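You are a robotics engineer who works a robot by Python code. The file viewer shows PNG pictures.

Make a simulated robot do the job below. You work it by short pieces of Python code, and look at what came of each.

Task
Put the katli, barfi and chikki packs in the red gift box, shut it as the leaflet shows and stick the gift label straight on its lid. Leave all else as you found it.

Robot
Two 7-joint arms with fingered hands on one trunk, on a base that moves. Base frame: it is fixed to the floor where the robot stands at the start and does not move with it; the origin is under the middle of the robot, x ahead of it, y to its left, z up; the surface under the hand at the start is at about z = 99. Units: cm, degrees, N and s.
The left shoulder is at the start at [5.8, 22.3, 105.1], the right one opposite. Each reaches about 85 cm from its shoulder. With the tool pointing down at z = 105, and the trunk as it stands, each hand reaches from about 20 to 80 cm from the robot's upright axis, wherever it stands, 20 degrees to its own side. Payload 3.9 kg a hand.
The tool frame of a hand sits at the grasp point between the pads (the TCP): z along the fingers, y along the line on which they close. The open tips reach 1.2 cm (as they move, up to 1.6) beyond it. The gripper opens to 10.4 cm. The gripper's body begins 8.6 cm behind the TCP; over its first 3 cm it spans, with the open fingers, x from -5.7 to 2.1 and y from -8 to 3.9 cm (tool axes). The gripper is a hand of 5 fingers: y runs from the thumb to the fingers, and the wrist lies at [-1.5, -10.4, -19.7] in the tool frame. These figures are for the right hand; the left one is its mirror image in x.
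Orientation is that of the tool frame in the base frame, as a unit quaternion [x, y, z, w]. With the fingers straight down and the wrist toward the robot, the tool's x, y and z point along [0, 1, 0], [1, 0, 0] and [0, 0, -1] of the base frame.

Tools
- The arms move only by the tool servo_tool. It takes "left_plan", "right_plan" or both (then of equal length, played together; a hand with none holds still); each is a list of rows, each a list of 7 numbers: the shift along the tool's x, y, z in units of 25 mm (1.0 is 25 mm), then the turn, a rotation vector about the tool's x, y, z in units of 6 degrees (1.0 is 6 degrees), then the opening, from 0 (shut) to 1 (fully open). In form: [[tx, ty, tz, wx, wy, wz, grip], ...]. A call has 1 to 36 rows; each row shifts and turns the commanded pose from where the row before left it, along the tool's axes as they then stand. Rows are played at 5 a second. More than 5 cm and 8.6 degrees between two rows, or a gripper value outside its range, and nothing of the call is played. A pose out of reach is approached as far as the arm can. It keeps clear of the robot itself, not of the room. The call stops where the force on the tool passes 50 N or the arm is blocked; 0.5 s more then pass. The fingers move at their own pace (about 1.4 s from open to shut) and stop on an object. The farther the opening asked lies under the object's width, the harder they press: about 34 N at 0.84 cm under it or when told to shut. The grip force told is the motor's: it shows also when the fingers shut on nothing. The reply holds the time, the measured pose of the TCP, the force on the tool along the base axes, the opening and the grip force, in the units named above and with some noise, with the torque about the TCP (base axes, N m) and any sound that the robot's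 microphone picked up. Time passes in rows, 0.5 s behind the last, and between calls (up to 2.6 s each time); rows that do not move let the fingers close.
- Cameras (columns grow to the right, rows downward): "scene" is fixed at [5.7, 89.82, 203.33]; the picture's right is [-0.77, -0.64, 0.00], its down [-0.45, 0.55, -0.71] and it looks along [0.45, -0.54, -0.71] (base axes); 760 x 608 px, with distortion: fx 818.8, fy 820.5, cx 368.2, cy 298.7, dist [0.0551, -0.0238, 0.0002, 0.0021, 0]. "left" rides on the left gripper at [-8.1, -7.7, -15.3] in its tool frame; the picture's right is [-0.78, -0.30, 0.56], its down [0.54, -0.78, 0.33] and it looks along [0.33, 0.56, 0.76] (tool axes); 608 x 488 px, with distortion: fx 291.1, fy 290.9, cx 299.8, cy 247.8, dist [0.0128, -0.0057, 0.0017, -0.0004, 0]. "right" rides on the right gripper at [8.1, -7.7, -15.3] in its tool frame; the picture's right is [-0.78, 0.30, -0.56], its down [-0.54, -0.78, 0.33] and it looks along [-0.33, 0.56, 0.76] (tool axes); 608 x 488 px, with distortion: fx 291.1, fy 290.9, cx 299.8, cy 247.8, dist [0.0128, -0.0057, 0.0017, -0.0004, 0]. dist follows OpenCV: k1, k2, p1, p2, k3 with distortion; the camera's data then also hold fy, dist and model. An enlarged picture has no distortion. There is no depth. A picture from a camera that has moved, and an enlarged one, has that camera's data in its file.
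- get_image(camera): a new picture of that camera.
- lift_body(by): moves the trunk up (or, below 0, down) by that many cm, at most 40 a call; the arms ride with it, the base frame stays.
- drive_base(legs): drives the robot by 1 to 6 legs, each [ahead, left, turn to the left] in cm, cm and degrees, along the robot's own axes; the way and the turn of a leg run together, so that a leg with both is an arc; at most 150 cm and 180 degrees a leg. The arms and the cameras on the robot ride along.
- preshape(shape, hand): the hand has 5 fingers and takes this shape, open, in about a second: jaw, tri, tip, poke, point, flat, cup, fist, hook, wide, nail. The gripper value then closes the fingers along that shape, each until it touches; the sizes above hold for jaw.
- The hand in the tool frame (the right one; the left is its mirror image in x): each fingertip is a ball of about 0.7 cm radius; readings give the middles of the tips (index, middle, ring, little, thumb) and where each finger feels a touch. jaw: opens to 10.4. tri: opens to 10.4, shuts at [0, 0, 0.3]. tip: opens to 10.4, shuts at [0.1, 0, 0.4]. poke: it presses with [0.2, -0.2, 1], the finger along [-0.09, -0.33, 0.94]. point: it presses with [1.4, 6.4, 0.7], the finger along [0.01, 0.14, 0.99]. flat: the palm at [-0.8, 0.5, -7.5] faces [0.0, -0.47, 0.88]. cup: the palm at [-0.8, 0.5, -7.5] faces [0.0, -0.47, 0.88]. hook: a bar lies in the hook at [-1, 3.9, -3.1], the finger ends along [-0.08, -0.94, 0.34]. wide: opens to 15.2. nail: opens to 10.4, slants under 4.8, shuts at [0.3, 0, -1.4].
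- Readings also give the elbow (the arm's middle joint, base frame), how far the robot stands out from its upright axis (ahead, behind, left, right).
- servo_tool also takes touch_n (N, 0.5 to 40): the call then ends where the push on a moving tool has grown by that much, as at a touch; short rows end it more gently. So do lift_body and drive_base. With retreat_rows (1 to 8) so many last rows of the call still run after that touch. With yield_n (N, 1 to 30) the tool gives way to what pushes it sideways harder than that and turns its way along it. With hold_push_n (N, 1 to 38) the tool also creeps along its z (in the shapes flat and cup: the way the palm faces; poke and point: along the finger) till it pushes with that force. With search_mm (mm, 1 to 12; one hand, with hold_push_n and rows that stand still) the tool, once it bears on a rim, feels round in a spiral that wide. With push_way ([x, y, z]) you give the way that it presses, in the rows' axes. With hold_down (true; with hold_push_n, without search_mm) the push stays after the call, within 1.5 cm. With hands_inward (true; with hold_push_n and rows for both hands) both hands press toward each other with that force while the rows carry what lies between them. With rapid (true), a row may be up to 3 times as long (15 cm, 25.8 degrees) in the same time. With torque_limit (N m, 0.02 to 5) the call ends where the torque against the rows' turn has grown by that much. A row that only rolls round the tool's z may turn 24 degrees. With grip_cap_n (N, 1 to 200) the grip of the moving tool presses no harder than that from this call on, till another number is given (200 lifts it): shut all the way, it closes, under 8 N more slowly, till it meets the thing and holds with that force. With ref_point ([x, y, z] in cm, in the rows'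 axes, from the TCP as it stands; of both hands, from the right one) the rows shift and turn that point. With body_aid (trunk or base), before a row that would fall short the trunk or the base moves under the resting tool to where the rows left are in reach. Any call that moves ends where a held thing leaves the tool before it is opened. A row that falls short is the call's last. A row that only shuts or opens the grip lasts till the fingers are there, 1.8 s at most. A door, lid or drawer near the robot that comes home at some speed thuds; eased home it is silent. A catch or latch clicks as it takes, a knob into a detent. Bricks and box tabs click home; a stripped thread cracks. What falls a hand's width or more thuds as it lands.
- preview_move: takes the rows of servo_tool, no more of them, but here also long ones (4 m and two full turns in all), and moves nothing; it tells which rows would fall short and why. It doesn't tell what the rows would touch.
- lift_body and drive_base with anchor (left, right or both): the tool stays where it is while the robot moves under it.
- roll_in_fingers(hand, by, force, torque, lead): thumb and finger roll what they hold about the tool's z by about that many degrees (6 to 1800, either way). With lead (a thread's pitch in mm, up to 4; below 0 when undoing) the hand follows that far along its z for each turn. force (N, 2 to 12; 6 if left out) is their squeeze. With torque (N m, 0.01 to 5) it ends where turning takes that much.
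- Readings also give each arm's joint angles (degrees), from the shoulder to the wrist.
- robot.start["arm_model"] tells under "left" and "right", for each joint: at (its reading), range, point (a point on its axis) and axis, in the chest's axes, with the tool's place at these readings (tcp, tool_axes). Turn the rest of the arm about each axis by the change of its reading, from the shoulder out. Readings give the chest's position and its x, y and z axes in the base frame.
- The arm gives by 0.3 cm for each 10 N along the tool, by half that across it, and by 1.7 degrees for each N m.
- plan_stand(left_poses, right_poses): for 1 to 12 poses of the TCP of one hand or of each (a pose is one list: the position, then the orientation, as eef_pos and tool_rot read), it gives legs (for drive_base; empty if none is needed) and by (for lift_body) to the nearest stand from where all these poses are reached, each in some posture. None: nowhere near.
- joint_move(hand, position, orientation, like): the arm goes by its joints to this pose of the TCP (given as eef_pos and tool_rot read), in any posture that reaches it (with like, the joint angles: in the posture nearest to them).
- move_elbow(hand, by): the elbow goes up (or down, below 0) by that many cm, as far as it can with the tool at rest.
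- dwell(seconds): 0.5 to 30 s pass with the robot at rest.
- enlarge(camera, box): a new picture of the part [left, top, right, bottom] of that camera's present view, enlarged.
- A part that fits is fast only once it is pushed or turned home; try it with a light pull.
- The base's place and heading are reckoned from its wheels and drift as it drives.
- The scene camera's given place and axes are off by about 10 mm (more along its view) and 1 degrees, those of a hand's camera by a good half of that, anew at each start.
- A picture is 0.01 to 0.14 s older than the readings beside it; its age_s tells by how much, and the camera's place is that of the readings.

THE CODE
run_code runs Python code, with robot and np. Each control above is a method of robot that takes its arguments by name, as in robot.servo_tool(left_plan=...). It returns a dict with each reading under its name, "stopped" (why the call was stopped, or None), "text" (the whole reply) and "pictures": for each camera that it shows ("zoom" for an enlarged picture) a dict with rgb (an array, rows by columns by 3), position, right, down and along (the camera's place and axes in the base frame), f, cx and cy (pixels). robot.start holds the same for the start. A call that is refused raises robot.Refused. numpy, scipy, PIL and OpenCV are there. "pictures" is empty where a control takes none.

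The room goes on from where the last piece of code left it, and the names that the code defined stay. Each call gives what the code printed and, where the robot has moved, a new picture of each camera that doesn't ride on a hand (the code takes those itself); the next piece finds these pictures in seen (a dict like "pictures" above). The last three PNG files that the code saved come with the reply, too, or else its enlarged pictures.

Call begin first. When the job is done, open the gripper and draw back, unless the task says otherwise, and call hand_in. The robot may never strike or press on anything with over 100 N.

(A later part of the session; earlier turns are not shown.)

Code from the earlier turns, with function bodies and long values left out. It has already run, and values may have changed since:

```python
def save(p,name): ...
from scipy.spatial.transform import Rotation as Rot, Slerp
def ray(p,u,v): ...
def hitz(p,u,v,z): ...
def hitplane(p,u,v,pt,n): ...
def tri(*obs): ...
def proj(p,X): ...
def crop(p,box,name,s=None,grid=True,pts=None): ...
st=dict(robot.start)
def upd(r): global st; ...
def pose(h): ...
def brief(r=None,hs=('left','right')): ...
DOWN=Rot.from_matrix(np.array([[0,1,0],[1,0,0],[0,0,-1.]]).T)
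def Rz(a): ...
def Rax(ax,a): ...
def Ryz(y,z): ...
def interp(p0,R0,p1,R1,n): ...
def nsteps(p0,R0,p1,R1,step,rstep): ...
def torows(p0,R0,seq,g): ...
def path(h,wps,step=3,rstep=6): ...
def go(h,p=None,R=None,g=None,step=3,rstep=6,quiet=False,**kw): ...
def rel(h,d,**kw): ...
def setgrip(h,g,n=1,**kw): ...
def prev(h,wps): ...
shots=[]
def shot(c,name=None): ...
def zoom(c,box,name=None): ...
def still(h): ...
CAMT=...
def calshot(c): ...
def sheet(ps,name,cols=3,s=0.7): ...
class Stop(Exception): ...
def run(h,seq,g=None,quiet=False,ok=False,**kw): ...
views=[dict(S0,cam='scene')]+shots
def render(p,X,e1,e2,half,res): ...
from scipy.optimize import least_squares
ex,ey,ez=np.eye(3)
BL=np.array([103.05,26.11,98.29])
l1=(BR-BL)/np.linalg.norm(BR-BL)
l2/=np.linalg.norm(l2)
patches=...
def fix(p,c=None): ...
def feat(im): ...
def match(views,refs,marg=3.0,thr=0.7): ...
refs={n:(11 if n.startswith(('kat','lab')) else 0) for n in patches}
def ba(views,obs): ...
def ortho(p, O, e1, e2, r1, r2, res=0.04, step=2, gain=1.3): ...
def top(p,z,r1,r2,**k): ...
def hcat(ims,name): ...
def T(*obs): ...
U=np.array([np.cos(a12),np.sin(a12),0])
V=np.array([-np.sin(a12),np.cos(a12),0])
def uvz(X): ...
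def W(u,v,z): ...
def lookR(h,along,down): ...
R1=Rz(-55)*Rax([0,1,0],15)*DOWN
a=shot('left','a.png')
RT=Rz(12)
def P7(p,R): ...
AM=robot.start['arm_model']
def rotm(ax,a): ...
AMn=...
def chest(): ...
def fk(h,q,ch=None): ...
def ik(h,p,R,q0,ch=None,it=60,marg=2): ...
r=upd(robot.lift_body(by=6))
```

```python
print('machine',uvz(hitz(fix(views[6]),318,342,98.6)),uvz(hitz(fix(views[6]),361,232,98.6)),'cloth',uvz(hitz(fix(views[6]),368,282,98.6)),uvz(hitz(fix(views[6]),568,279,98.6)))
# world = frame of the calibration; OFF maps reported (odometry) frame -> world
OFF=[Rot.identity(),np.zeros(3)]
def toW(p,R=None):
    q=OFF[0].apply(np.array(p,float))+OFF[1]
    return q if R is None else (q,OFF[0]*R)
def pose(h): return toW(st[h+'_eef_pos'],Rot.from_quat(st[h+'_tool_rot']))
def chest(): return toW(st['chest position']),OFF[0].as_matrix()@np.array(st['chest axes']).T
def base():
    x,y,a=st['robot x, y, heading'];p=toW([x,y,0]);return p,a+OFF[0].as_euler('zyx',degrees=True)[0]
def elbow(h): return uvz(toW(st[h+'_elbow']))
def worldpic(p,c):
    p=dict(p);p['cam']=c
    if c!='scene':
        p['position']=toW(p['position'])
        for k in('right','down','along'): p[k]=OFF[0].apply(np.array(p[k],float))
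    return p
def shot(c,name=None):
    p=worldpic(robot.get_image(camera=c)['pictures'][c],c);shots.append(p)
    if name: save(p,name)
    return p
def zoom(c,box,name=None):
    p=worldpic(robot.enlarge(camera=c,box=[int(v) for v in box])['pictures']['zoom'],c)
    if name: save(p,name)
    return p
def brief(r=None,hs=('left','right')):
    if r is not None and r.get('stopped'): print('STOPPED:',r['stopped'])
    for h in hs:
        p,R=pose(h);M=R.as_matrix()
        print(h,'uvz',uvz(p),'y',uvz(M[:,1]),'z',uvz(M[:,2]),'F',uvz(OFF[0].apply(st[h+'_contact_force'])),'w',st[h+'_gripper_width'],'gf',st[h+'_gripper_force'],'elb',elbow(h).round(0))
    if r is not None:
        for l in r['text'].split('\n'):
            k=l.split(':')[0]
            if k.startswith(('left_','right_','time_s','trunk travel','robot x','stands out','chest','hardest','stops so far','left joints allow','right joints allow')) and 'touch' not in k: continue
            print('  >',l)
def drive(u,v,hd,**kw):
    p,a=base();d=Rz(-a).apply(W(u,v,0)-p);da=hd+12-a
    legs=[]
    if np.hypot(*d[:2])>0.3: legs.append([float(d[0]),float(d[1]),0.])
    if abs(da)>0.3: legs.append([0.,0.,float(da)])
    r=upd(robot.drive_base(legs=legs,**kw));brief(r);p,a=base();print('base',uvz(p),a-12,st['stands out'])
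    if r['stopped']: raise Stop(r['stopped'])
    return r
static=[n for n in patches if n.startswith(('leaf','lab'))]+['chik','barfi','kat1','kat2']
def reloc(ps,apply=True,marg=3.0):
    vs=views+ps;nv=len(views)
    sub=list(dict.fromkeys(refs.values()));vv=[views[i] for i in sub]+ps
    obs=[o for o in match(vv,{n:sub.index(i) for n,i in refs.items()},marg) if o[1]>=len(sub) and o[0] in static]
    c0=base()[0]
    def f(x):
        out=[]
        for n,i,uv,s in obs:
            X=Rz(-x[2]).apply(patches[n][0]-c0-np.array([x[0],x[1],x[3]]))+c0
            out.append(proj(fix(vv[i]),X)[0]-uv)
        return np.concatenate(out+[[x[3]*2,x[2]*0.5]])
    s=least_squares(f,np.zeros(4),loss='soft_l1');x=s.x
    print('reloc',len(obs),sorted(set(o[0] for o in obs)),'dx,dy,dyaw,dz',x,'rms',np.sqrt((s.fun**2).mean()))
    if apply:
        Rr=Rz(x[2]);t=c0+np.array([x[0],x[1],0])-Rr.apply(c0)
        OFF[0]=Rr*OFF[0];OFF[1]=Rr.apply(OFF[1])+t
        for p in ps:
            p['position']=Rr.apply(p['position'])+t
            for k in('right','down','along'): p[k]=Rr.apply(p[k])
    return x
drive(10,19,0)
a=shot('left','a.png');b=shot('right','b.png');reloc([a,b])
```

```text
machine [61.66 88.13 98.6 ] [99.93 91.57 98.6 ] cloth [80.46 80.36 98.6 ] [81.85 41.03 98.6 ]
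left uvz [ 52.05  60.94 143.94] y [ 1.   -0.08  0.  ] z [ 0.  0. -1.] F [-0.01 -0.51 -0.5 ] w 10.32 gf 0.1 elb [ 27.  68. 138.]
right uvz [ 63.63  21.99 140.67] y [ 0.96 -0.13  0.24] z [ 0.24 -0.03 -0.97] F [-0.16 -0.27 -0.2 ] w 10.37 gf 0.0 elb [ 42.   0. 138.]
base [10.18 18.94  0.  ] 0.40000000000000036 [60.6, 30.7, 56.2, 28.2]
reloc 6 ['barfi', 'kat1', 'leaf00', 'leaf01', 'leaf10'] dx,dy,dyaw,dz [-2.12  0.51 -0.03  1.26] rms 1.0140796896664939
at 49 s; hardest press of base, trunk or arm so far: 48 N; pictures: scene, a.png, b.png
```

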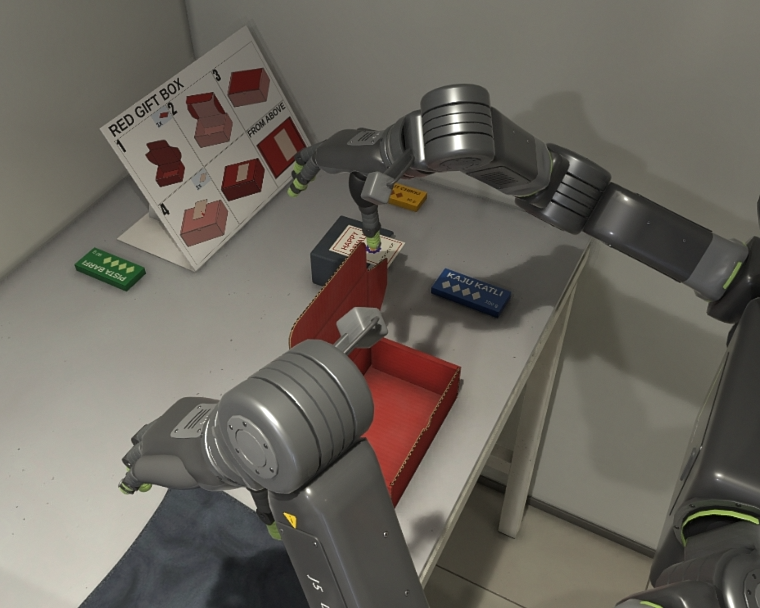

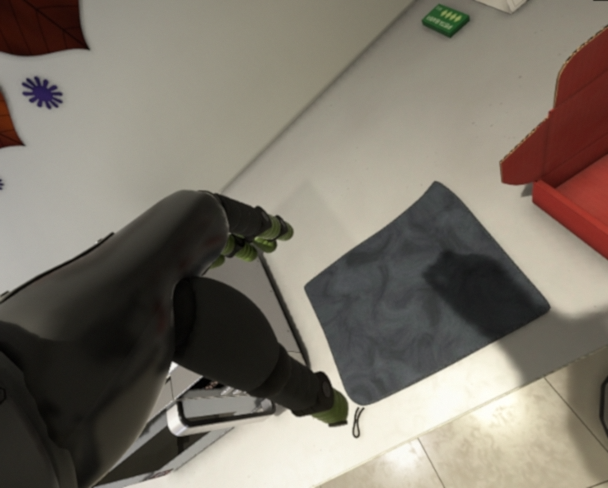

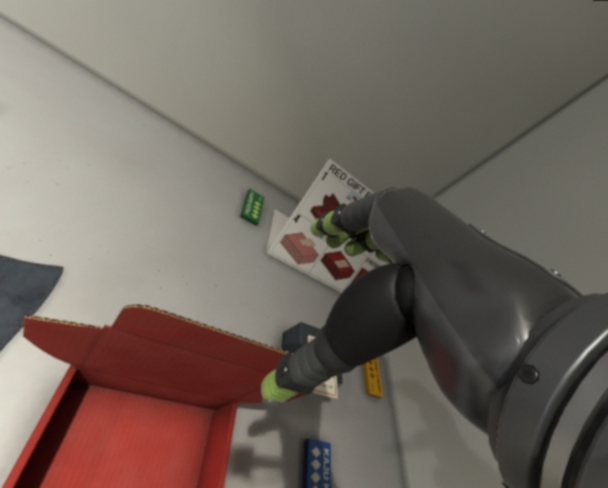

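```python
OFF[0]=Rot.identity();OFF[1]=np.zeros(3)
def TR(yaw=0,pitch=0,roll=0):
    # pitch>0: fingers lean ahead (+U); roll>0: fingers lean left (+V); yaw about the tool's own upright
    return RT*Rax(ey,-pitch)*Rax(ex,roll)*Rz(yaw)*DOWN
go('right',W(58,0,140),TR(-10,0))
go('right',W(58,-8,128),TR(-15,0))
still('right');b=shot('right','b.png')
go('left',W(45,45,140),TR(-25,0));still('left');a=shot('left','a.png')
reloc([a,b]);reloc([a,b],marg=1.5)
reloc([a],False,1.5);reloc([b],False,1.5)
```

```text
right uvz [ 58.13  -0.06 140.19] y [ 0.99 -0.17  0.  ] z [ 0.  0. -1.] F [-0.06  0.22 -0.6 ] w 10.37 gf 0.0 elb [ 33. -21. 144.]
right uvz [ 57.94  -7.85 128.26] y [ 0.96 -0.27 -0.  ] z [-0. -0. -1.] F [-0.24 -0.15 -0.1 ] w 10.37 gf 0.0 elb [ 31. -28. 136.]
left uvz [ 44.94  45.08 139.95] y [ 0.91 -0.42  0.  ] z [ 0.  0. -1.] F [-0.02 -0.1  -0.2 ] w 10.32 gf 0.1 elb [ 26.  68. 137.]
reloc 16 ['barfi', 'kat1', 'kat2', 'lab1', 'lab2', 'leaf00', 'leaf01', 'leaf10', 'leaf11', 'leaf20', 'leaf21'] dx,dy,dyaw,dz [ 0.13  0.07 -0.04 -0.05] rms 0.4193390038996896
reloc 16 ['barfi', 'kat1', 'kat2', 'lab1', 'lab2', 'leaf00', 'leaf01', 'leaf10', 'leaf11', 'leaf20', 'leaf21'] dx,dy,dyaw,dz [-0.   -0.01  0.01 -0.05] rms 0.4144326997811002
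reloc 7 ['barfi', 'kat1', 'lab1', 'lab2', 'leaf00', 'leaf01', 'leaf10'] dx,dy,dyaw,dz [-0.04  0.28 -0.19 -0.12] rms 0.1885915116454338
reloc 9 ['kat1', 'kat2', 'lab1', 'lab2', 'leaf00', 'leaf10', 'leaf11', 'leaf20', 'leaf21'] dx,dy,dyaw,dz [-0.03 -0.05  0.04  0.05] rms 0.290493996393642
at 57 s; hardest press of base, trunk or arm so far: 48 N; pictures: scene, b.png, a.png
```

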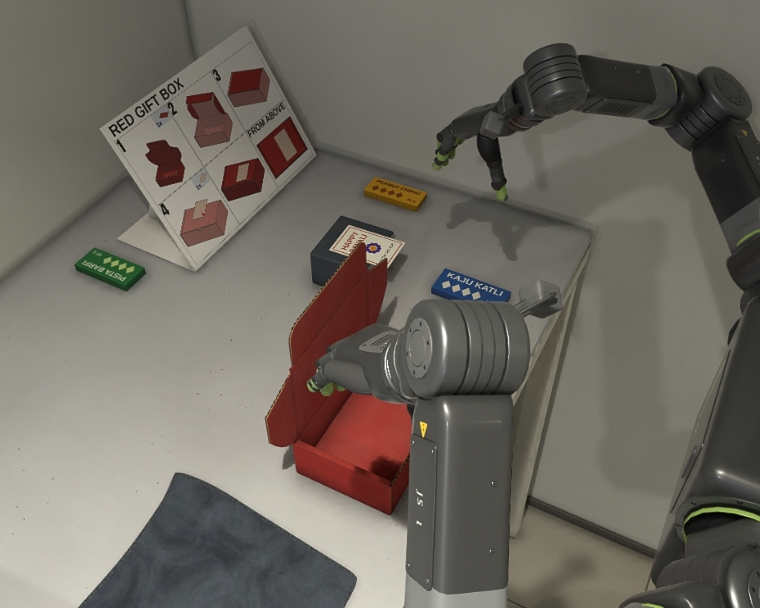

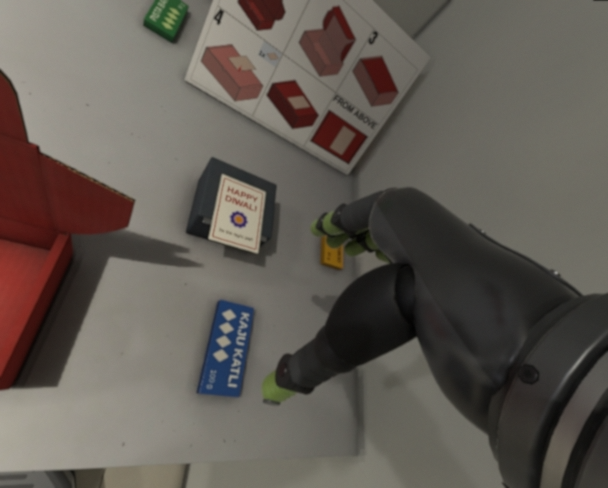

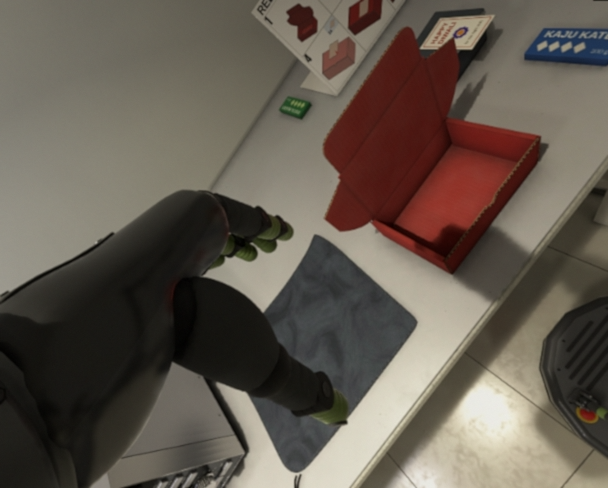

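```python
Rk=TR(-91.5)
prev('right',[(W(57.8,-10,122),TR(-50)),(W(57.8,-13.5,112),Rk),(W(57.8,-13.5,100.3),Rk)])
go('right',W(57.8,-8,124),TR(-50),g=0.78)
go('right',W(57.8,-12,116),Rk)
print(st['right_joint angles'],st['right_fingertips'])
go('right',W(57.8,-13.5,106),Rk)
b=shot('right','b.png')
```

```text
every row is in reach
right fingertips at the last pose, as now bent (base frame): [[60.9, -6.9, 99.8], [59.2, -7.3, 99.7], [57.6, -7.6, 100.1], [56.0, -7.7, 102.0], [58.1, 4.5, 99.9]]
right uvz [ 57.71  -8.03 123.9 ] y [ 0.64 -0.77  0.  ] z [ 0. -0. -1.] F [-0.68 -0.78  0.1 ] w 8.06 gf 0.0 elb [ 32. -26. 139.]
right uvz [ 57.93 -12.04 115.91] y [-0.02 -1.   -0.  ] z [-0.  0. -1.] F [ 0.22  0.57 -0.3 ] w 8.08 gf 0.1 elb [ 35. -23. 139.]
[119.9, 39.1, -117.7, 93.7, 87.7, -109.1, 136.2] [[0.6, 4.8, 0.42], [-1.14, 4.84, 0.46], [-2.68, 4.81, 0.04], [-4.33, 4.72, -1.44], [-0.01, -4.7, 0.29]]
right uvz [ 57.88 -13.47 105.77] y [-0.03 -1.   -0.  ] z [-0.01  0.   -1.  ] F [ 0.14  0.17 -0.4 ] w 8.08 gf 0.0 elb [ 36. -23. 135.]
at 62 s; hardest press of base, trunk or arm so far: 48 N; pictures: scene, b.png
```

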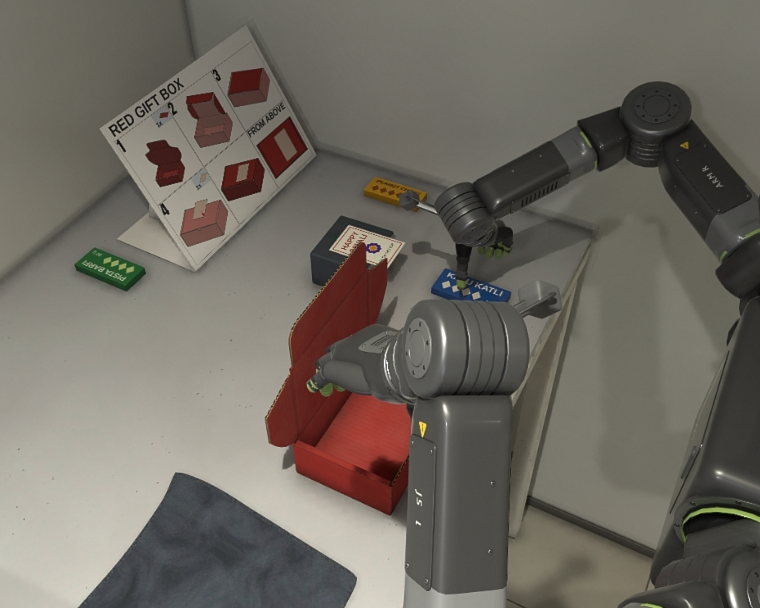

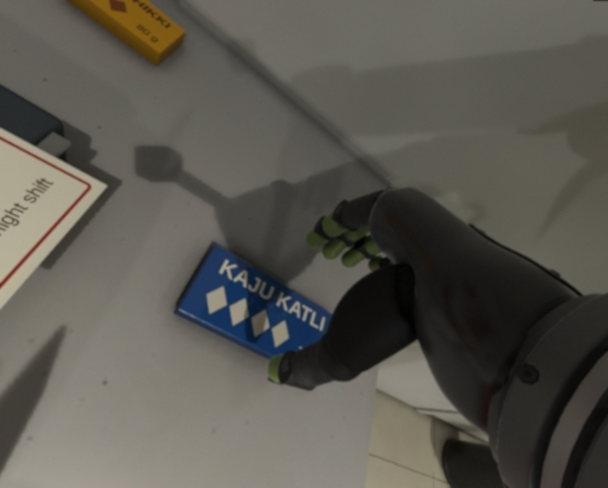

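```python
go('left',W(50,62,122),TR(10))
r=go('right',W(57.8,-13.5,101),Rk,step=2)
r=go('right',W(57.8,-13.5,99.0),Rk,step=0.25,touch_n=3)
zt=pose('right')[0][2];print(zt)
```

```text
left uvz [ 50.05  61.83 121.98] y [ 0.99  0.17 -0.01] z [-0.01 -0.   -1.  ] F [-0.25  0.77 -0.1 ] w 10.32 gf 0.1 elb [ 15.  74. 128.]
right uvz [ 57.82 -13.51 100.95] y [-0.03 -1.    0.  ] z [ 0.01 -0.   -1.  ] F [-0.73 -0.05 -0.6 ] w 8.08 gf 0.1 elb [ 37. -23. 133.]
STOPPED: stopped in row 6 (right hand): the force on the tool changed by as much as was asked; the commanded pose now lies on the row's line, as far along as the tool got
right uvz [ 57.78 -13.64 100.2 ] y [-0.03 -1.    0.01] z [ 0.   -0.01 -1.  ] F [-0.11  0.94  0.1 ] w 8.09 gf 0.0 elb [ 37. -23. 132.]
  > stopped in row 6 (right hand): the force on the tool changed by as much as was asked; the commanded pose now lies on the row's line, as far along as the tool got
100.2
at 68 s; hardest press of base, trunk or arm so far: 48 N; pictures: scene
```

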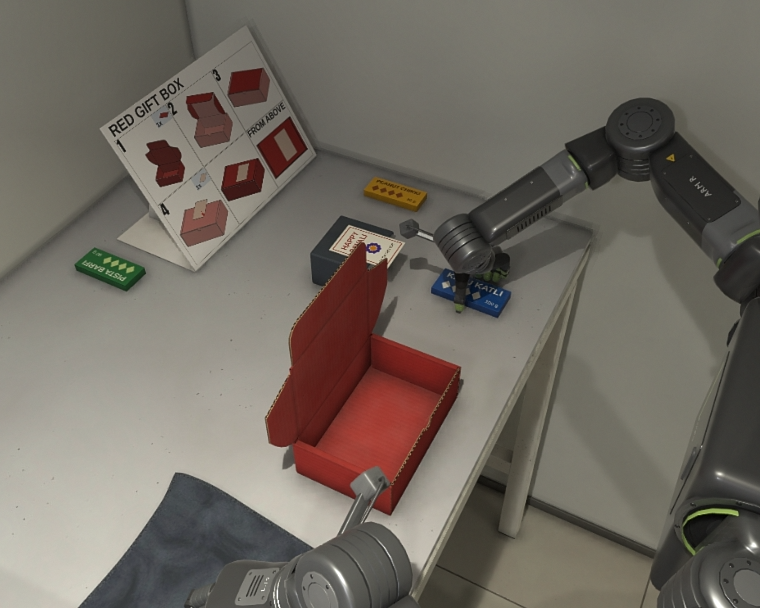

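```python
r=setgrip('right',0.4,grip_cap_n=14);print(st['right_fingertips'])
zg=pose('right')[0][2]
r=rel('right',[0,0,4],step=1)
b=shot('right','b.png')
```

```text
right uvz [ 57.78 -13.63 100.22] y [-0.03 -1.    0.  ] z [ 0. -0. -1.] F [-0.41  0.5   3.  ] w 5.15 gf 13.8 elb [ 37. -23. 133.]
  > right_touch: [[0.65, 2.95, 0.38], [-1.09, 2.94, 0.4], [-2.83, 2.82, -0.03], -, [0.09, -3.0, 0.5]]
[[0.55, 3.4, 0.38], [-1.11, 3.39, 0.49], [-2.74, 3.35, -0.01], [-4.23, 3.12, -1.14], [0.14, -3.43, 0.37]]
right uvz [ 57.69 -13.46 104.17] y [-0.03 -1.    0.  ] z [ 0. -0. -1.] F [ 0.2  -0.96 -1.7 ] w 5.13 gf 14.1 elb [ 36. -23. 134.]
  > right_touch: [[0.59, 2.91, 0.43], [-1.12, 2.86, 0.4], [-2.79, 2.8, 0.04], -, [0.06, -2.93, 0.29]]
at 71 s; hardest press of base, trunk or arm so far: 48 N; pictures: scene, b.png
```

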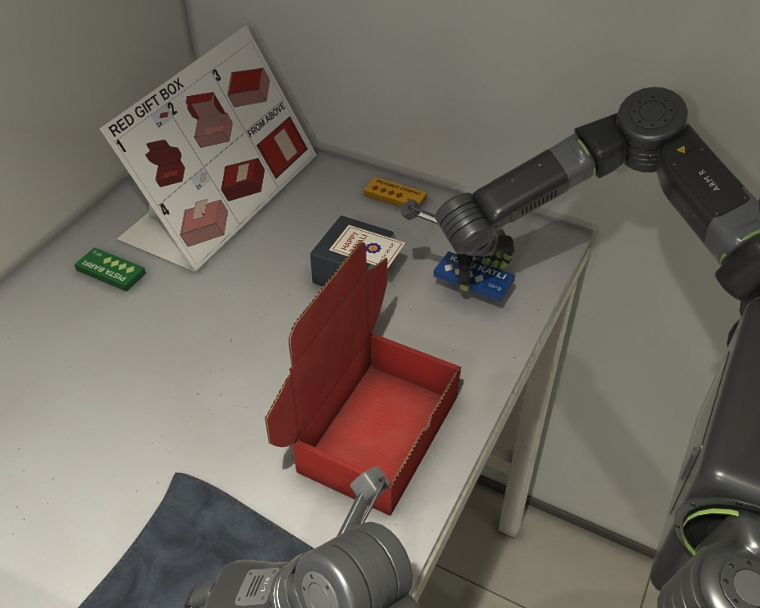

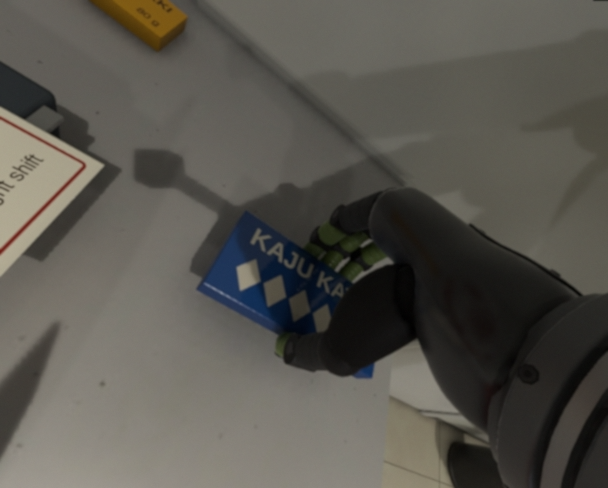

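```python
run('right',path('right',[(W(56,-12,114),None),(W(54,-2,115),TR(-50)),(W(55,12,115),TR(-10)),(W(58.5,20.5,113),TR(0))]))
go('right',W(58.5,20.5,105),TR(0),step=1.5)
b=shot('right','b.png');z=zoom('scene',[250,230,480,530],'c.png')
```

```text
right uvz [ 58.67  20.42 112.85] y [ 1. -0.  0.] z [ 0.  0. -1.] F [ 0.22  0.06 -1.7 ] w 5.12 gf 13.3 elb [ 41. -10. 139.]
  > right_touch: [[0.61, 2.91, 0.47], [-1.11, 2.87, 0.42], [-2.88, 2.71, 0.04], -, [0.03, -2.96, 0.27]]
right uvz [ 58.7   20.34 105.27] y [ 1.   -0.   -0.01] z [-0.01 -0.   -1.  ] F [ 0.17 -0.14 -0.5 ] w 5.12 gf 14.2 elb [ 42.  -9. 135.]
  > right_touch: [[0.54, 2.95, 0.36], [-1.2, 3.04, 0.43], [-2.86, 2.75, 0.0], -, [-0.03, -2.88, 0.33]]
at 78 s; hardest press of base, trunk or arm so far: 48 N; pictures: scene, b.png, c.png
```

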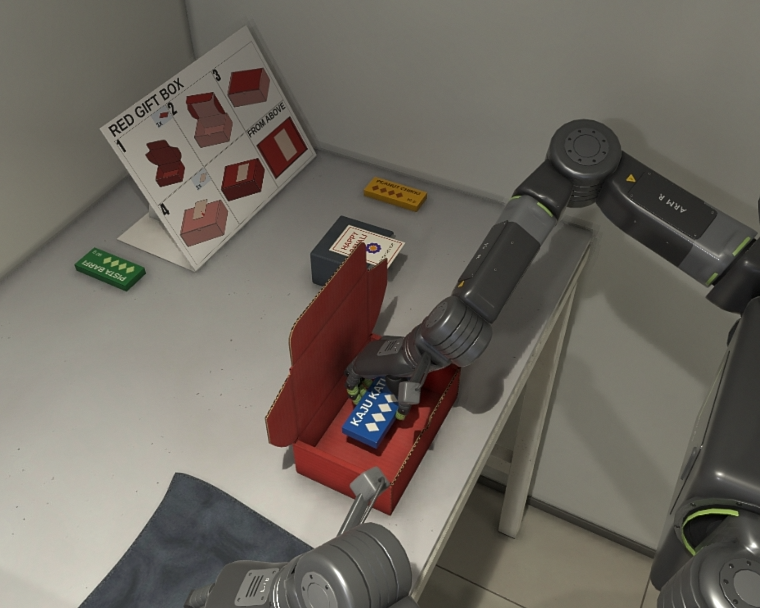

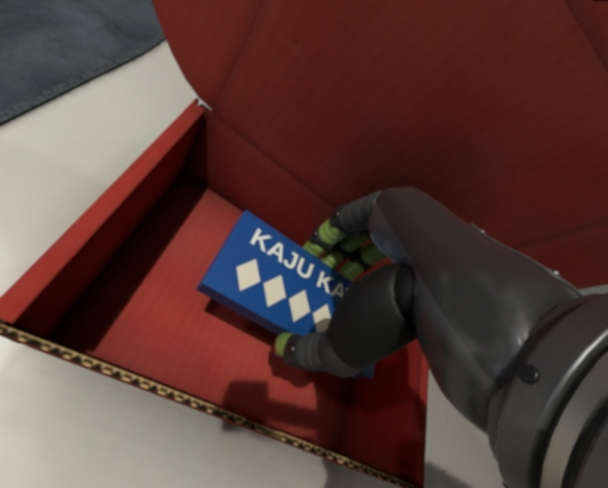

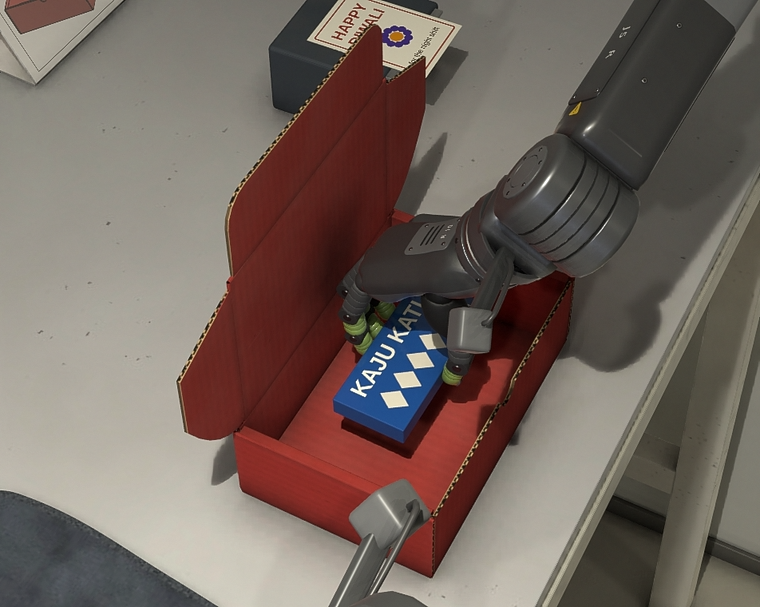

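```python
go('right',W(58.7,20.6,101.5),TR(0),step=1)
r=go('right',W(58.7,20.6,99.5),TR(0),step=0.25,touch_n=3)
```

```text
right uvz [ 58.45  20.68 101.48] y [ 1. -0.  0.] z [ 0.  0. -1.] F [-0.03 -0.61 -1.5 ] w 5.12 gf 14.2 elb [ 43.  -9. 132.]
  > right_touch: [[0.55, 2.77, 0.4], [-1.11, 2.92, 0.43], [-2.67, 2.72, 0.14], -, [0.01, -2.88, 0.29]]
STOPPED: stopped in row 6 (right hand): the force on the tool changed by as much as was asked; the commanded pose now lies on the row's line, as far along as the tool got
right uvz [ 58.68  20.6  100.43] y [ 1. -0.  0.] z [ 0.  0. -1.] F [-0.04  0.31  0.1 ] w 5.1 gf 13.5 elb [ 43.  -9. 132.]
  > right_touch: [[0.59, 2.91, 0.38], [-1.01, 2.96, 0.6], [-2.71, 2.82, -0.02], -, [-0.01, -2.94, 0.27]]
  > stopped in row 6 (right hand): the force on the tool changed by as much as was asked; the commanded pose now lies on the row's line, as far along as the tool got
at 81 s; hardest press of base, trunk or arm so far: 48 N; pictures: scene
```

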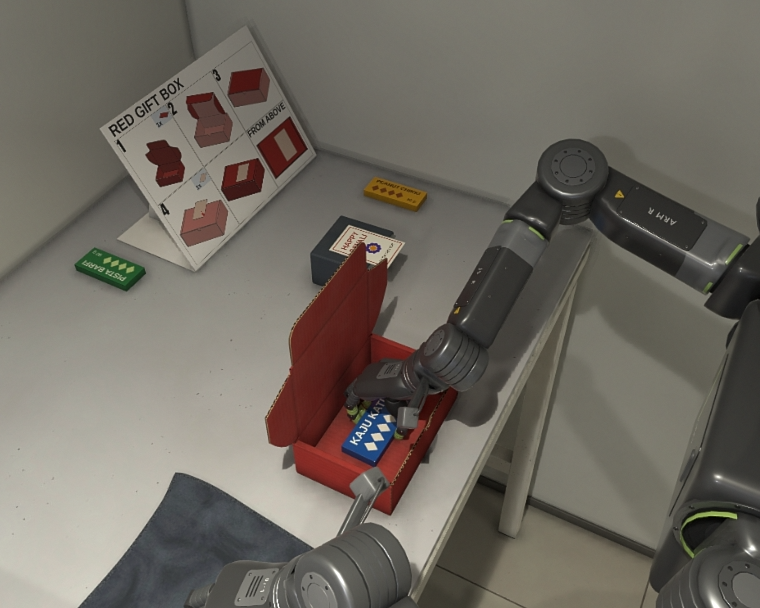

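```python
setgrip('right',0.64)
run('right',path('right',[(W(58.5,20.6,104),None),(W(57.5,20.6,114),None),(W(50,10,122),TR(-10))],step=2))
z=zoom('scene',[250,230,480,530],'c.png')
static=[n for n in static if not n.startswith('kat')]
# trunk geometry from the scene picture
s=shot('scene');crop(s,(560,280,760,608),'a.png')
print(st['chest position'],base())
for h in (105.7,121.3,127):
  pass
```

```text
right uvz [ 58.51  20.74 100.48] y [ 1. -0.  0.] z [ 0.  0. -1.] F [-0.55 -0.19  0.  ] w 6.61 gf 0.0 elb [ 43.  -8. 132.]
right uvz [ 50.2   10.05 121.79] y [ 0.99 -0.17 -0.  ] z [-0. -0. -1.] F [ 0.52  0.5  -0.3 ] w 6.61 gf 0.0 elb [ 34. -20. 143.]
[3.15, 20.18, 126.66] (array([ 6.15, 20.69,  0.  ]), np.float64(12.3690871316571))
at 87 s; hardest press of base, trunk or arm so far: 48 N; pictures: scene, c.png, a.png
```

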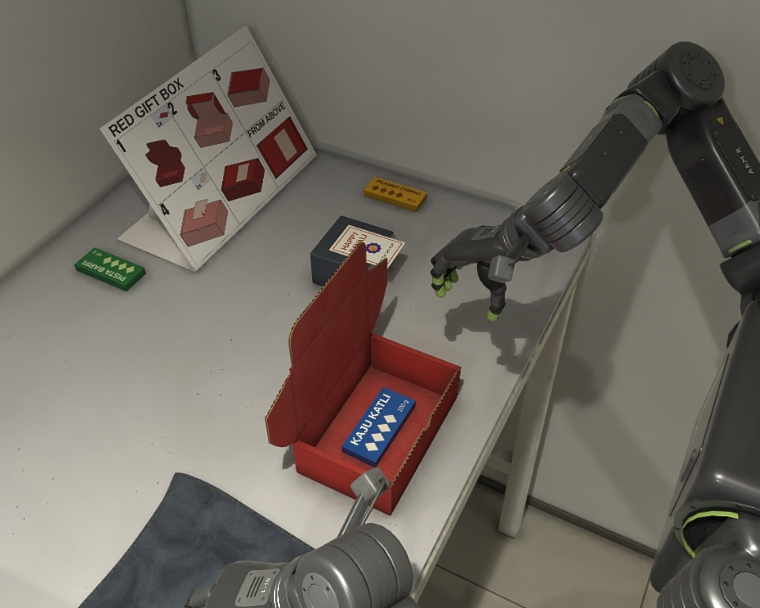

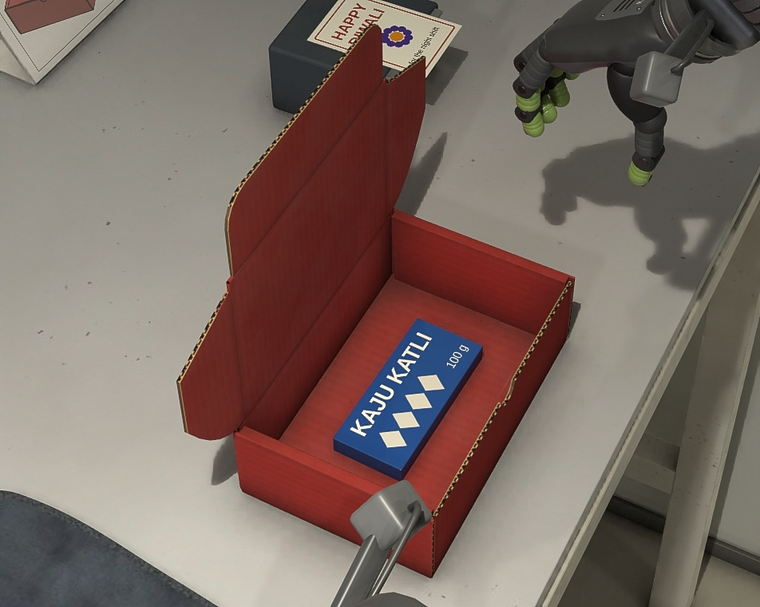

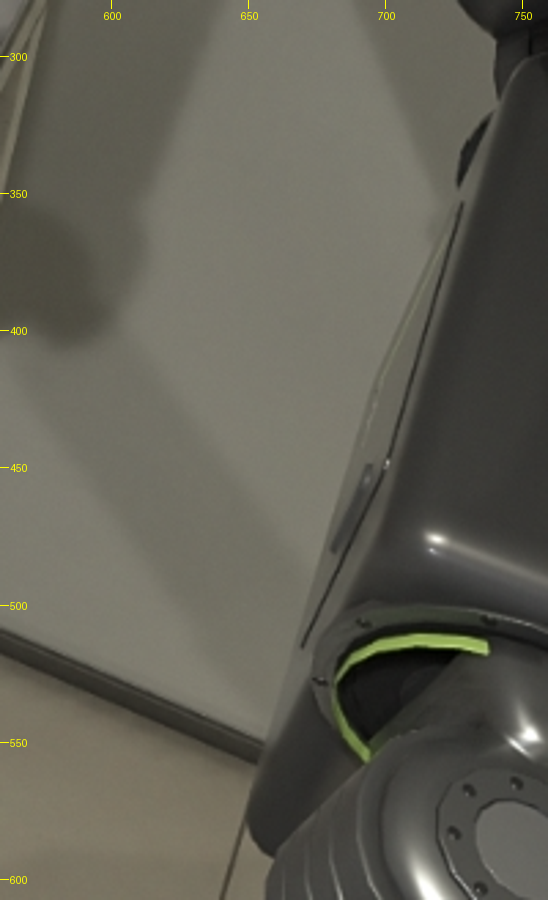

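```python
for uv in[(650,575),(750,302),(700,480),(690,420)]:
    print(uv,[uvz(hitplane(fix(s),*uv,W(0,19+dv,0),V)) for dv in(-13,0,13)])
def chest_at(u,v,hd,z):
    x=np.interp(z,[105.73,121.26,126.9],[1.5,-3.0,-3.3]);pt=np.interp(z,[105.73,121.26,126.9],[9.7,1.08,0.15])
    Rb=Rz(12+hd);return W(u,v,z)+Rb.apply([x,0,0]),(Rb*Rax(ey,pt)).as_matrix()
def boxd(P,lo,hi):
    Q=np.stack([P@U,P@V,P[:,2]],1);return np.linalg.norm(np.maximum(0,np.maximum(np.array(lo)-Q,Q-np.array(hi))),axis=1)
leafpts=np.array([BL+l1*a+l2*b for a in np.linspace(0,43.5,20) for b in np.linspace(0,30.5,14)])
def clear(pts):
    t=np.linspace(0,1,12)[:,None]
    P=np.vstack([pts[1]+(pts[3]-pts[1])*t,pts[3]+(pts[5]-pts[3])*t]);rad=np.array([6.]*12+[6,6]+[4.5]*8+[5,5])
    d=dict(lid=np.minimum(boxd(P,(65.5,9.5,98),(66.3,31.5,128)),boxd(P,(65.5,3,106),(66.3,38,120))),
      leaf=np.linalg.norm(P[:,None]-leafpts[None],axis=2).min(1),table=boxd(P,(42.8,-50,90),(140,200,98.6)),wall=P@V+42.5,box=boxd(P,(50,8,98),(66,33,106)))
    return {k:round(float((x-rad).min()),1) for k,x in d.items()}
seeds=[[110,60,-60,30,60,-60,20],[90,90,0,20,0,-40,0],[100,80,-90,20,90,-30,-60],[90,80,60,20,-60,-40,-60]]
for zc in(121.3,126.9):
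 for (u,v,hd) in[(26,45,-75),(26,38,-75),(26,52,-75),(24,45,-60)]:
  for nm,R,pu in[('y-90 p20',TR(-91,20),116),('y-90 p30',TR(-91,30),116),('y-90 p45',TR(-91,45),115),('y0',TR(-1,0),119),('y0 p10',TR(-1,10),119)]:
    best=None
    for q0 in seeds:
        q,e,pts=ik('left',W(pu,11.5,100.2),R,q0,chest_at(u,v,hd,zc))
        if best is None or e<best[1]-0.02: best=(q,e,pts)
    q,e,pts=best;print(zc,u,v,hd,nm,'err %.1f'%e,q.round(0),clear(pts))
```

```text
(650, 575) [array([13.47,  6.  , 69.2 ]), array([15.2 , 19.  , 90.71]), array([ 16.94,  32.  , 112.22])]
(750, 302) [array([ 17.  ,   6.  , 133.91]), array([ 18.17,  19.  , 145.04]), array([ 19.33,  32.  , 156.17])]
(700, 480) [array([13.15,  6.  , 98.87]), array([ 14.93,  19.  , 115.62]), array([ 16.72,  32.  , 132.37])]
(690, 420) [array([ 17.61,   6.  , 110.53]), array([ 18.68,  19.  , 125.41]), array([ 19.75,  32.  , 140.29])]
121.3 26 45 -75 y-90 p20 err 5.3 [  94.   37.  112.   29.  -73.  -56. -102.] {'lid': -2.2, 'leaf': 17.4, 'table': 14.6, 'wall': 61.2, 'box': 10.3}
121.3 26 45 -75 y-90 p30 err 2.9 [ 87.  47. -47.   4.  81. -49. -91.] {'lid': -0.9, 'leaf': 17.0, 'table': 12.9, 'wall': 60.4, 'box': 10.0}
121.3 26 45 -75 y-90 p45 err 0.0 [ 73.  62. -64.  32.  83. -33. -67.] {'lid': 0.5, 'leaf': 16.3, 'table': 11.7, 'wall': 59.4, 'box': 10.6}
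121.3 26 45 -75 y0 err 6.6 [ 69.  46.   0.  29.  -4. -63.  33.] {'lid': -4.3, 'leaf': 14.4, 'table': 16.0, 'wall': 54.9, 'box': 10.1}
121.3 26 45 -75 y0 p10 err 5.3 [ 84.  43.  -2.   4. -22. -46.  40.] {'lid': -4.5, 'leaf': 14.4, 'table': 8.7, 'wall': 54.8, 'box': 4.5}
121.3 26 38 -75 y-90 p20 err 3.1 [  95.   43.  111.   29.  -72.  -61. -106.] {'lid': -5.0, 'leaf': 15.7, 'table': 15.2, 'wall': 60.2, 'box': 9.0}
121.3 26 38 -75 y-90 p30 err 0.4 [ 82.  58. -55.   7.  93. -52. -89.] {'lid': -5.0, 'leaf': 15.0, 'table': 14.4, 'wall': 59.5, 'box': 8.6}
121.3 26 38 -75 y-90 p45 err 0.0 [ 67.  77. -68.  50.  87. -30. -60.] {'lid': -1.2, 'leaf': 16.3, 'table': 11.7, 'wall': 59.4, 'box': 10.7}
121.3 26 38 -75 y0 err 4.0 [ 67.  51.  -2.  29.   2. -64.  30.] {'lid': -4.6, 'leaf': 11.3, 'table': 16.4, 'wall': 52.6, 'box': 9.4}
121.3 26 38 -75 y0 p10 err 1.6 [ 84.  48.  -5.   4. -16. -44.  38.] {'lid': -6.0, 'leaf': 10.4, 'table': 14.2, 'wall': 52.0, 'box': 7.9}
121.3 26 52 -75 y-90 p20 err 8.4 [ 93.  32. 116.  29. -77. -50. -99.] {'lid': 1.7, 'leaf': 19.6, 'table': 13.3, 'wall': 62.7, 'box': 11.9}
121.3 26 52 -75 y-90 p30 err 7.1 [ 76.  56. -67.  29.  91. -39. -63.] {'lid': -0.2, 'leaf': 18.7, 'table': 11.8, 'wall': 61.7, 'box': 10.4}
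121.3 26 52 -75 y-90 p45 err 1.8 [ 83.  43. -85.   4. 112. -29. -86.] {'lid': 0.2, 'leaf': 18.0, 'table': 11.1, 'wall': 60.7, 'box': 10.2}
121.3 26 52 -75 y0 err 9.7 [ 70.  41.   3.  29.  -9. -61.  36.] {'lid': -1.2, 'leaf': 18.1, 'table': 15.6, 'wall': 58.0, 'box': 11.5}
121.3 26 52 -75 y0 p10 err 7.8 [ 68.  38.   9.  29. -21. -54.  39.] {'lid': -1.6, 'leaf': 17.3, 'table': 13.5, 'wall': 57.5, 'box': 10.5}
121.3 24 45 -60 y-90 p20 err 11.0 [ 72.  37. -24.  29.  54. -57. -68.] {'lid': -2.0, 'leaf': 21.1, 'table': 14.5, 'wall': 62.0, 'box': 10.7}
121.3 24 45 -60 y-90 p30 err 9.8 [  93.   19.  127.   29.  -85.  -39. -109.] {'lid': -1.4, 'leaf': 20.0, 'table': 10.8, 'wall': 61.5, 'box': 8.6}
121.3 24 45 -60 y-90 p45 err 5.4 [  84.   26.  134.    5. -103.  -29.  -96.] {'lid': -4.4, 'leaf': 19.7, 'table': 9.4, 'wall': 60.7, 'box': 9.7}
121.3 24 45 -60 y0 err 11.7 [ 73.  29.  -3.  29.  -8. -59.  34.] {'lid': -3.2, 'leaf': 20.1, 'table': 15.5, 'wall': 58.8, 'box': 10.5}
121.3 24 45 -60 y0 p10 err 10.7 [ 84.  27.   0.   4. -26. -42.  42.] {'lid': -3.2, 'leaf': 20.4, 'table': 8.4, 'wall': 59.4, 'box': 4.0}
126.9 26 45 -75 y-90 p20 err 6.2 [  90.   38.  127.   29.  -82.  -49. -106.] {'lid': -0.8, 'leaf': 17.5, 'table': 15.1, 'wall': 60.8, 'box': 13.2}
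126.9 26 45 -75 y-90 p30 err 4.5 [ 75.  62. -90.  29. 123. -31. -76.] {'lid': -2.0, 'leaf': 17.5, 'table': 12.5, 'wall': 61.4, 'box': 11.9}
126.9 26 45 -75 y-90 p45 err 0.0 [ 67.  55. -61.  21.  93. -28. -79.] {'lid': -0.7, 'leaf': 16.3, 'table': 11.7, 'wall': 59.4, 'box': 12.3}
126.9 26 45 -75 y0 err 7.3 [ 61.  45.   2.  29.  -3. -59.  36.] {'lid': -0.8, 'leaf': 15.1, 'table': 16.4, 'wall': 55.2, 'box': 13.5}
126.9 26 45 -75 y0 p10 err 5.3 [ 59.  42.  10.  29. -16. -52.  39.] {'lid': -1.7, 'leaf': 14.4, 'table': 14.2, 'wall': 54.7, 'box': 12.5}
126.9 26 38 -75 y-90 p20 err 3.7 [  87.   68. -120.   29.  155.  -38.  -87.] {'lid': -2.3, 'leaf': 16.3, 'table': 14.2, 'wall': 60.8, 'box': 11.7}
126.9 26 38 -75 y-90 p30 err 1.0 [ 74.  54.   6.   4.  42. -48. -97.] {'lid': -2.6, 'leaf': 15.4, 'table': 14.3, 'wall': 59.7, 'box': 11.4}
126.9 26 38 -75 y-90 p45 err 0.0 [ 60.  73. -69.  44.  95. -23. -66.] {'lid': -0.3, 'leaf': 16.3, 'table': 11.7, 'wall': 59.4, 'box': 14.0}
126.9 26 38 -75 y0 err 4.6 [ 59.  50.  -1.  29.   5. -60.  33.] {'lid': -3.7, 'leaf': 11.8, 'table': 16.6, 'wall': 52.7, 'box': 13.2}
126.9 26 38 -75 y0 p10 err 2.2 [ 76.  46.  71.   4. -90. -38.  41.] {'lid': -3.8, 'leaf': 10.9, 'table': 13.6, 'wall': 52.1, 'box': 11.3}
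126.9 26 52 -75 y-90 p20 err 9.6 [  89.   32.  129.   29.  -85.  -44. -102.] {'lid': 1.7, 'leaf': 19.9, 'table': 13.7, 'wall': 62.2, 'box': 13.9}
126.9 26 52 -75 y-90 p30 err 8.5 [ 76.  42. -31.   4.  68. -41. -85.] {'lid': 3.7, 'leaf': 20.0, 'table': 13.2, 'wall': 61.3, 'box': 13.3}
126.9 26 52 -75 y-90 p45 err 2.7 [ 74.  42. -47.   4.  82. -24. -90.] {'lid': 0.5, 'leaf': 18.9, 'table': 11.6, 'wall': 61.1, 'box': 12.5}
126.9 26 52 -75 y0 err 10.4 [ 63.  39.   5.  29.  -9. -57.  38.] {'lid': 0.6, 'leaf': 18.9, 'table': 16.2, 'wall': 58.5, 'box': 14.5}
126.9 26 52 -75 y0 p10 err 8.7 [ 61.  36.  15.  29. -23. -50.  40.] {'lid': -0.0, 'leaf': 18.3, 'table': 13.8, 'wall': 58.5, 'box': 13.4}
126.9 24 45 -60 y-90 p20 err 12.2 [ 66.  37. -27.  29.  60. -51. -69.] {'lid': -1.0, 'leaf': 21.5, 'table': 14.6, 'wall': 61.8, 'box': 13.0}
126.9 24 45 -60 y-90 p30 err 11.2 [ 71.  44. -76.  30. 103. -28. -70.] {'lid': -2.2, 'leaf': 21.3, 'table': 9.6, 'wall': 63.2, 'box': 10.2}
126.9 24 45 -60 y-90 p45 err 6.5 [  77.   26.  136.    4.  -97.  -25. -103.] {'lid': -2.4, 'leaf': 20.6, 'table': 9.8, 'wall': 60.9, 'box': 11.4}
126.9 24 45 -60 y0 err 12.5 [ 67.  28.   0.  29.  -9. -55.  35.] {'lid': -0.9, 'leaf': 21.0, 'table': 16.3, 'wall': 59.4, 'box': 13.4}
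126.9 24 45 -60 y0 p10 err 11.7 [ 78.  27.   9.   4. -32. -37.  44.] {'lid': -3.3, 'leaf': 21.5, 'table': 11.3, 'wall': 60.6, 'box': 6.1}
at 87 s; hardest press of base, trunk or arm so far: 48 N; pictures: none, as the robot has not moved
```

```python
def bestik(h,p,R,ch,seeds):
    out=[]
    for q0 in seeds:
        q,e,pts=ik(h,p,R,q0,ch,it=80);out.append((q,e,pts))
    m=min(o[1] for o in out);return [o for o in out if o[1]<m+0.1]
seeds=[[75,55,-60,30,85,-30,-70],[90,40,0,20,20,-40,-70],[80,60,-110,30,130,-30,-70],[95,40,100,25,-70,-40,-100]]
for zc in(115,121.3,126.9):
 for (u,v,hd) in[(28.5,48,-90),(28.5,53,-90),(28.5,58,-90),(28.5,53,-105)]:
  for nm,R,pu in[('y-90 p35',TR(-91,35),115.5),('y-90 p45',TR(-91,45),115.5),('p45 turn-12',Rz(-12)*TR(-91,45),115.5)]:
    o=bestik('left',W(pu,11.5,100.),R,chest_at(u,v,hd,zc),seeds)
    print(zc,u,v,hd,nm,'err %.1f'%o[0][1],[(int(q[3]),clear(pts)['lid']) for q,e,pts in o])
```

```text
115 28.5 48 -90 y-90 p35 err 0.0 [(44, 0.0), (44, -3.3), (44, 0.1), (44, -5.8)]
115 28.5 48 -90 y-90 p45 err 0.0 [(57, 1.4), (57, -2.0), (57, 1.4), (57, -5.5)]
115 28.5 48 -90 p45 turn-12 err 0.0 [(51, 1.4), (51, -1.8), (51, 1.4), (51, -6.0)]
115 28.5 53 -90 y-90 p35 err 0.0 [(29, 1.3), (29, -1.2), (29, 1.5), (29, -5.2)]
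115 28.5 53 -90 y-90 p45 err 0.0 [(47, 3.6), (47, 0.2), (47, 3.6), (46, -5.4)]
115 28.5 53 -90 p45 turn-12 err 0.0 [(40, 3.7), (40, 0.5), (40, 3.7), (40, -5.8)]
115 28.5 58 -90 y-90 p35 err 1.0 [(4, 0.9), (4, 0.1)]
115 28.5 58 -90 y-90 p45 err 0.0 [(29, 4.2), (29, 1.4), (29, 4.1), (29, -3.9)]
115 28.5 58 -90 p45 turn-12 err 0.0 [(19, 3.5), (19, 1.8), (19, 3.6), (19, -0.7)]
115 28.5 53 -105 y-90 p35 err 0.0 [(38, -1.5), (38, -5.1), (38, -1.7), (38, -6.0)]
115 28.5 53 -105 y-90 p45 err 0.0 [(52, 0.0), (52, -4.5), (52, 0.2), (52, -5.9)]
115 28.5 53 -105 p45 turn-12 err 0.0 [(45, 0.3), (46, -4.4), (45, 0.0), (45, -6.0)]
121.3 28.5 48 -90 y-90 p35 err 0.0 [(39, 0.7), (39, -2.0), (39, 0.7), (39, -3.9)]
121.3 28.5 48 -90 y-90 p45 err 0.0 [(52, 2.1), (52, -0.8), (52, 2.1), (52, -5.1)]
121.3 28.5 48 -90 p45 turn-12 err 0.0 [(46, 2.1), (46, -0.7), (46, 2.1), (46, -3.8)]
121.3 28.5 53 -90 y-90 p35 err 0.0 [(18, 0.7), (18, -0.7), (18, 0.7), (17, -2.9)]
121.3 28.5 53 -90 y-90 p45 err 0.0 [(40, 3.9), (40, 0.9), (40, 3.6), (39, -4.8)]
121.3 28.5 53 -90 p45 turn-12 err 0.0 [(32, 3.8), (32, 1.1), (32, 3.6), (32, -4.3)]
121.3 28.5 58 -90 y-90 p35 err 1.8 [(14, 1.4)]
121.3 28.5 58 -90 y-90 p45 err 0.1 [(7, 1.1), (7, 1.1), (7, 1.1), (7, 1.1)]
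121.3 28.5 58 -90 p45 turn-12 err 0.7 [(8, 2.1), (7, 2.4), (4, 1.7)]
121.3 28.5 53 -105 y-90 p35 err 0.0 [(35, -0.5), (35, -3.4), (35, -0.5), (35, -4.1)]
121.3 28.5 53 -105 y-90 p45 err 0.0 [(50, 0.9), (50, -3.1), (50, 1.3), (50, -5.3)]
121.3 28.5 53 -105 p45 turn-12 err 0.0 [(43, 1.0), (43, -2.9), (43, 1.2), (43, -4.0)]
126.9 28.5 48 -90 y-90 p35 err 0.0 [(34, 1.7), (34, -1.9), (34, 2.3), (34, -2.4)]
126.9 28.5 48 -90 y-90 p45 err 0.0 [(47, 3.2), (47, -0.8), (47, 3.5), (47, -4.5)]
126.9 28.5 48 -90 p45 turn-12 err 0.0 [(40, 3.1), (41, -0.7), (40, 3.2), (41, -2.6)]
126.9 28.5 53 -90 y-90 p35 err 0.4 [(7, 0.3), (7, 0.3), (7, 0.3), (7, 0.3)]
126.9 28.5 53 -90 y-90 p45 err 0.0 [(32, 3.7), (32, 0.7), (33, 4.0), (32, -1.5)]
126.9 28.5 53 -90 p45 turn-12 err 0.0 [(23, 3.0), (23, 0.7), (23, 3.3), (23, -1.0)]
126.9 28.5 58 -90 y-90 p35 err 2.8 [(4, 3.8)]
126.9 28.5 58 -90 y-90 p45 err 1.0 [(10, 1.1), (4, 1.8), (4, 1.1)]
126.9 28.5 58 -90 p45 turn-12 err 1.5 [(15, 2.3), (5, 2.9), (4, 4.1)]
126.9 28.5 53 -105 y-90 p35 err 0.0 [(30, 1.6), (30, -3.4), (30, 1.4), (30, -2.3)]
126.9 28.5 53 -105 y-90 p45 err 0.0 [(45, 3.2), (45, -2.7), (45, 2.4), (45, -4.7)]
126.9 28.5 53 -105 p45 turn-12 err 0.0 [(37, 2.2), (37, -2.6), (37, 1.9), (37, -2.6)]
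at 87 s; hardest press of base, trunk or arm so far: 48 N; pictures: none, as the robot has not moved
```

```python
print('chair',uvz(hitz(fix(views[5]),150,422,0)),uvz(hitz(fix(views[5]),174,448,0)),uvz(hitz(fix(views[5]),174,448,45)))
def clear(pts):
    t=np.linspace(0,1,12)[:,None]
    P=np.vstack([pts[1]+(pts[3]-pts[1])*t,pts[3]+(pts[5]-pts[3])*t]);rad=np.array([6.]*12+[6,6]+[4.5]*8+[5,5])
    d=dict(lid=np.minimum(boxd(P,(65.5,9.5,98),(66.3,31.5,128)),boxd(P,(65.5,3,106),(66.3,38,120))),
      leaf=np.linalg.norm(P[:,None]-leafpts[None],axis=2).min(1),table=boxd(P,(42.8,-50,90),(140,200,98.6)),wall=P@V+42.5,box=boxd(P,(50,8,98),(66,33,106)),mach=boxd(P,(50,87,98),(102,130,145)))
    return {k:round(float((x-rad).min()),1) for k,x in d.items()}
def clr(h): return clear(fk(h,st[h+'_joint angles'])[2])
def guarded(h,wps,chunk=2,step=3,rstep=6,lim=1.5,ign=(),**kw):
    seq=path(h,wps,step,rstep)
    for i in range(0,len(seq),chunk):
        r=run(h,seq[i:i+chunk],quiet=True,**kw);c=clr(h)
        if 'out of reach' in r['text']: brief(r,(h,));raise Stop('reach')
        if min(v for k,v in c.items() if k not in ign)<lim: brief(r,(h,));raise Stop(str(c))
    brief(r,(h,));print(c,st[h+'_joint angles'])
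go('left',W(54,42,136),TR(0));go('right',W(48,2,126),TR(0))
drive(10,53,0)
drive(10,53,-90)
```

```text
chair [-51.19 248.98   0.  ] [-53.83 211.78   0.  ] [-22.82 157.14  45.  ]
left uvz [ 54.01  41.87 135.93] y [ 1. -0.  0.] z [ 0. -0. -1.] F [-0.31 -0.04  0.1 ] w 10.32 gf 0.1 elb [ 31.  65. 138.]
right uvz [ 47.83   1.77 125.98] y [ 1. -0.  0.] z [ 0.  0. -1.] F [-0.28 -0.35  0.4 ] w 6.61 gf 0.1 elb [ 27. -28. 141.]
left uvz [ 54.06  76.06 136.1 ] y [ 1.   -0.01  0.  ] z [ 0. -0. -1.] F [-0.22  0.87 -0.5 ] w 10.32 gf 0.0 elb [ 32.  99. 138.]
right uvz [ 47.71  35.95 125.92] y [ 1.   -0.01  0.  ] z [ 0.  0. -1.] F [ 0.57 -0.22  0.1 ] w 6.61 gf 0.1 elb [ 27.   6. 141.]
base [10.28 53.71  0.  ] -0.6309128683429002 [51.3, 31.0, 53.3, 53.5]
left uvz [ 33.35   9.39 136.  ] y [ 0.01 -1.    0.  ] z [-0. -0. -1.] F [-0.2   0.04  0.7 ] w 10.32 gf 0.0 elb [ 56.  32. 138.]
right uvz [ -6.9   15.02 125.99] y [ 0.01 -1.   -0.  ] z [ 0.  0. -1.] F [ 1.23 -0.47  0.4 ] w 6.61 gf 0.1 elb [-37.  35. 141.]
base [ 9.84 52.88  0.  ] -88.9309128683429 [51.3, 31.0, 53.1, 53.7]
at 98 s; hardest press of base, trunk or arm so far: 48 N; pictures: scene
```

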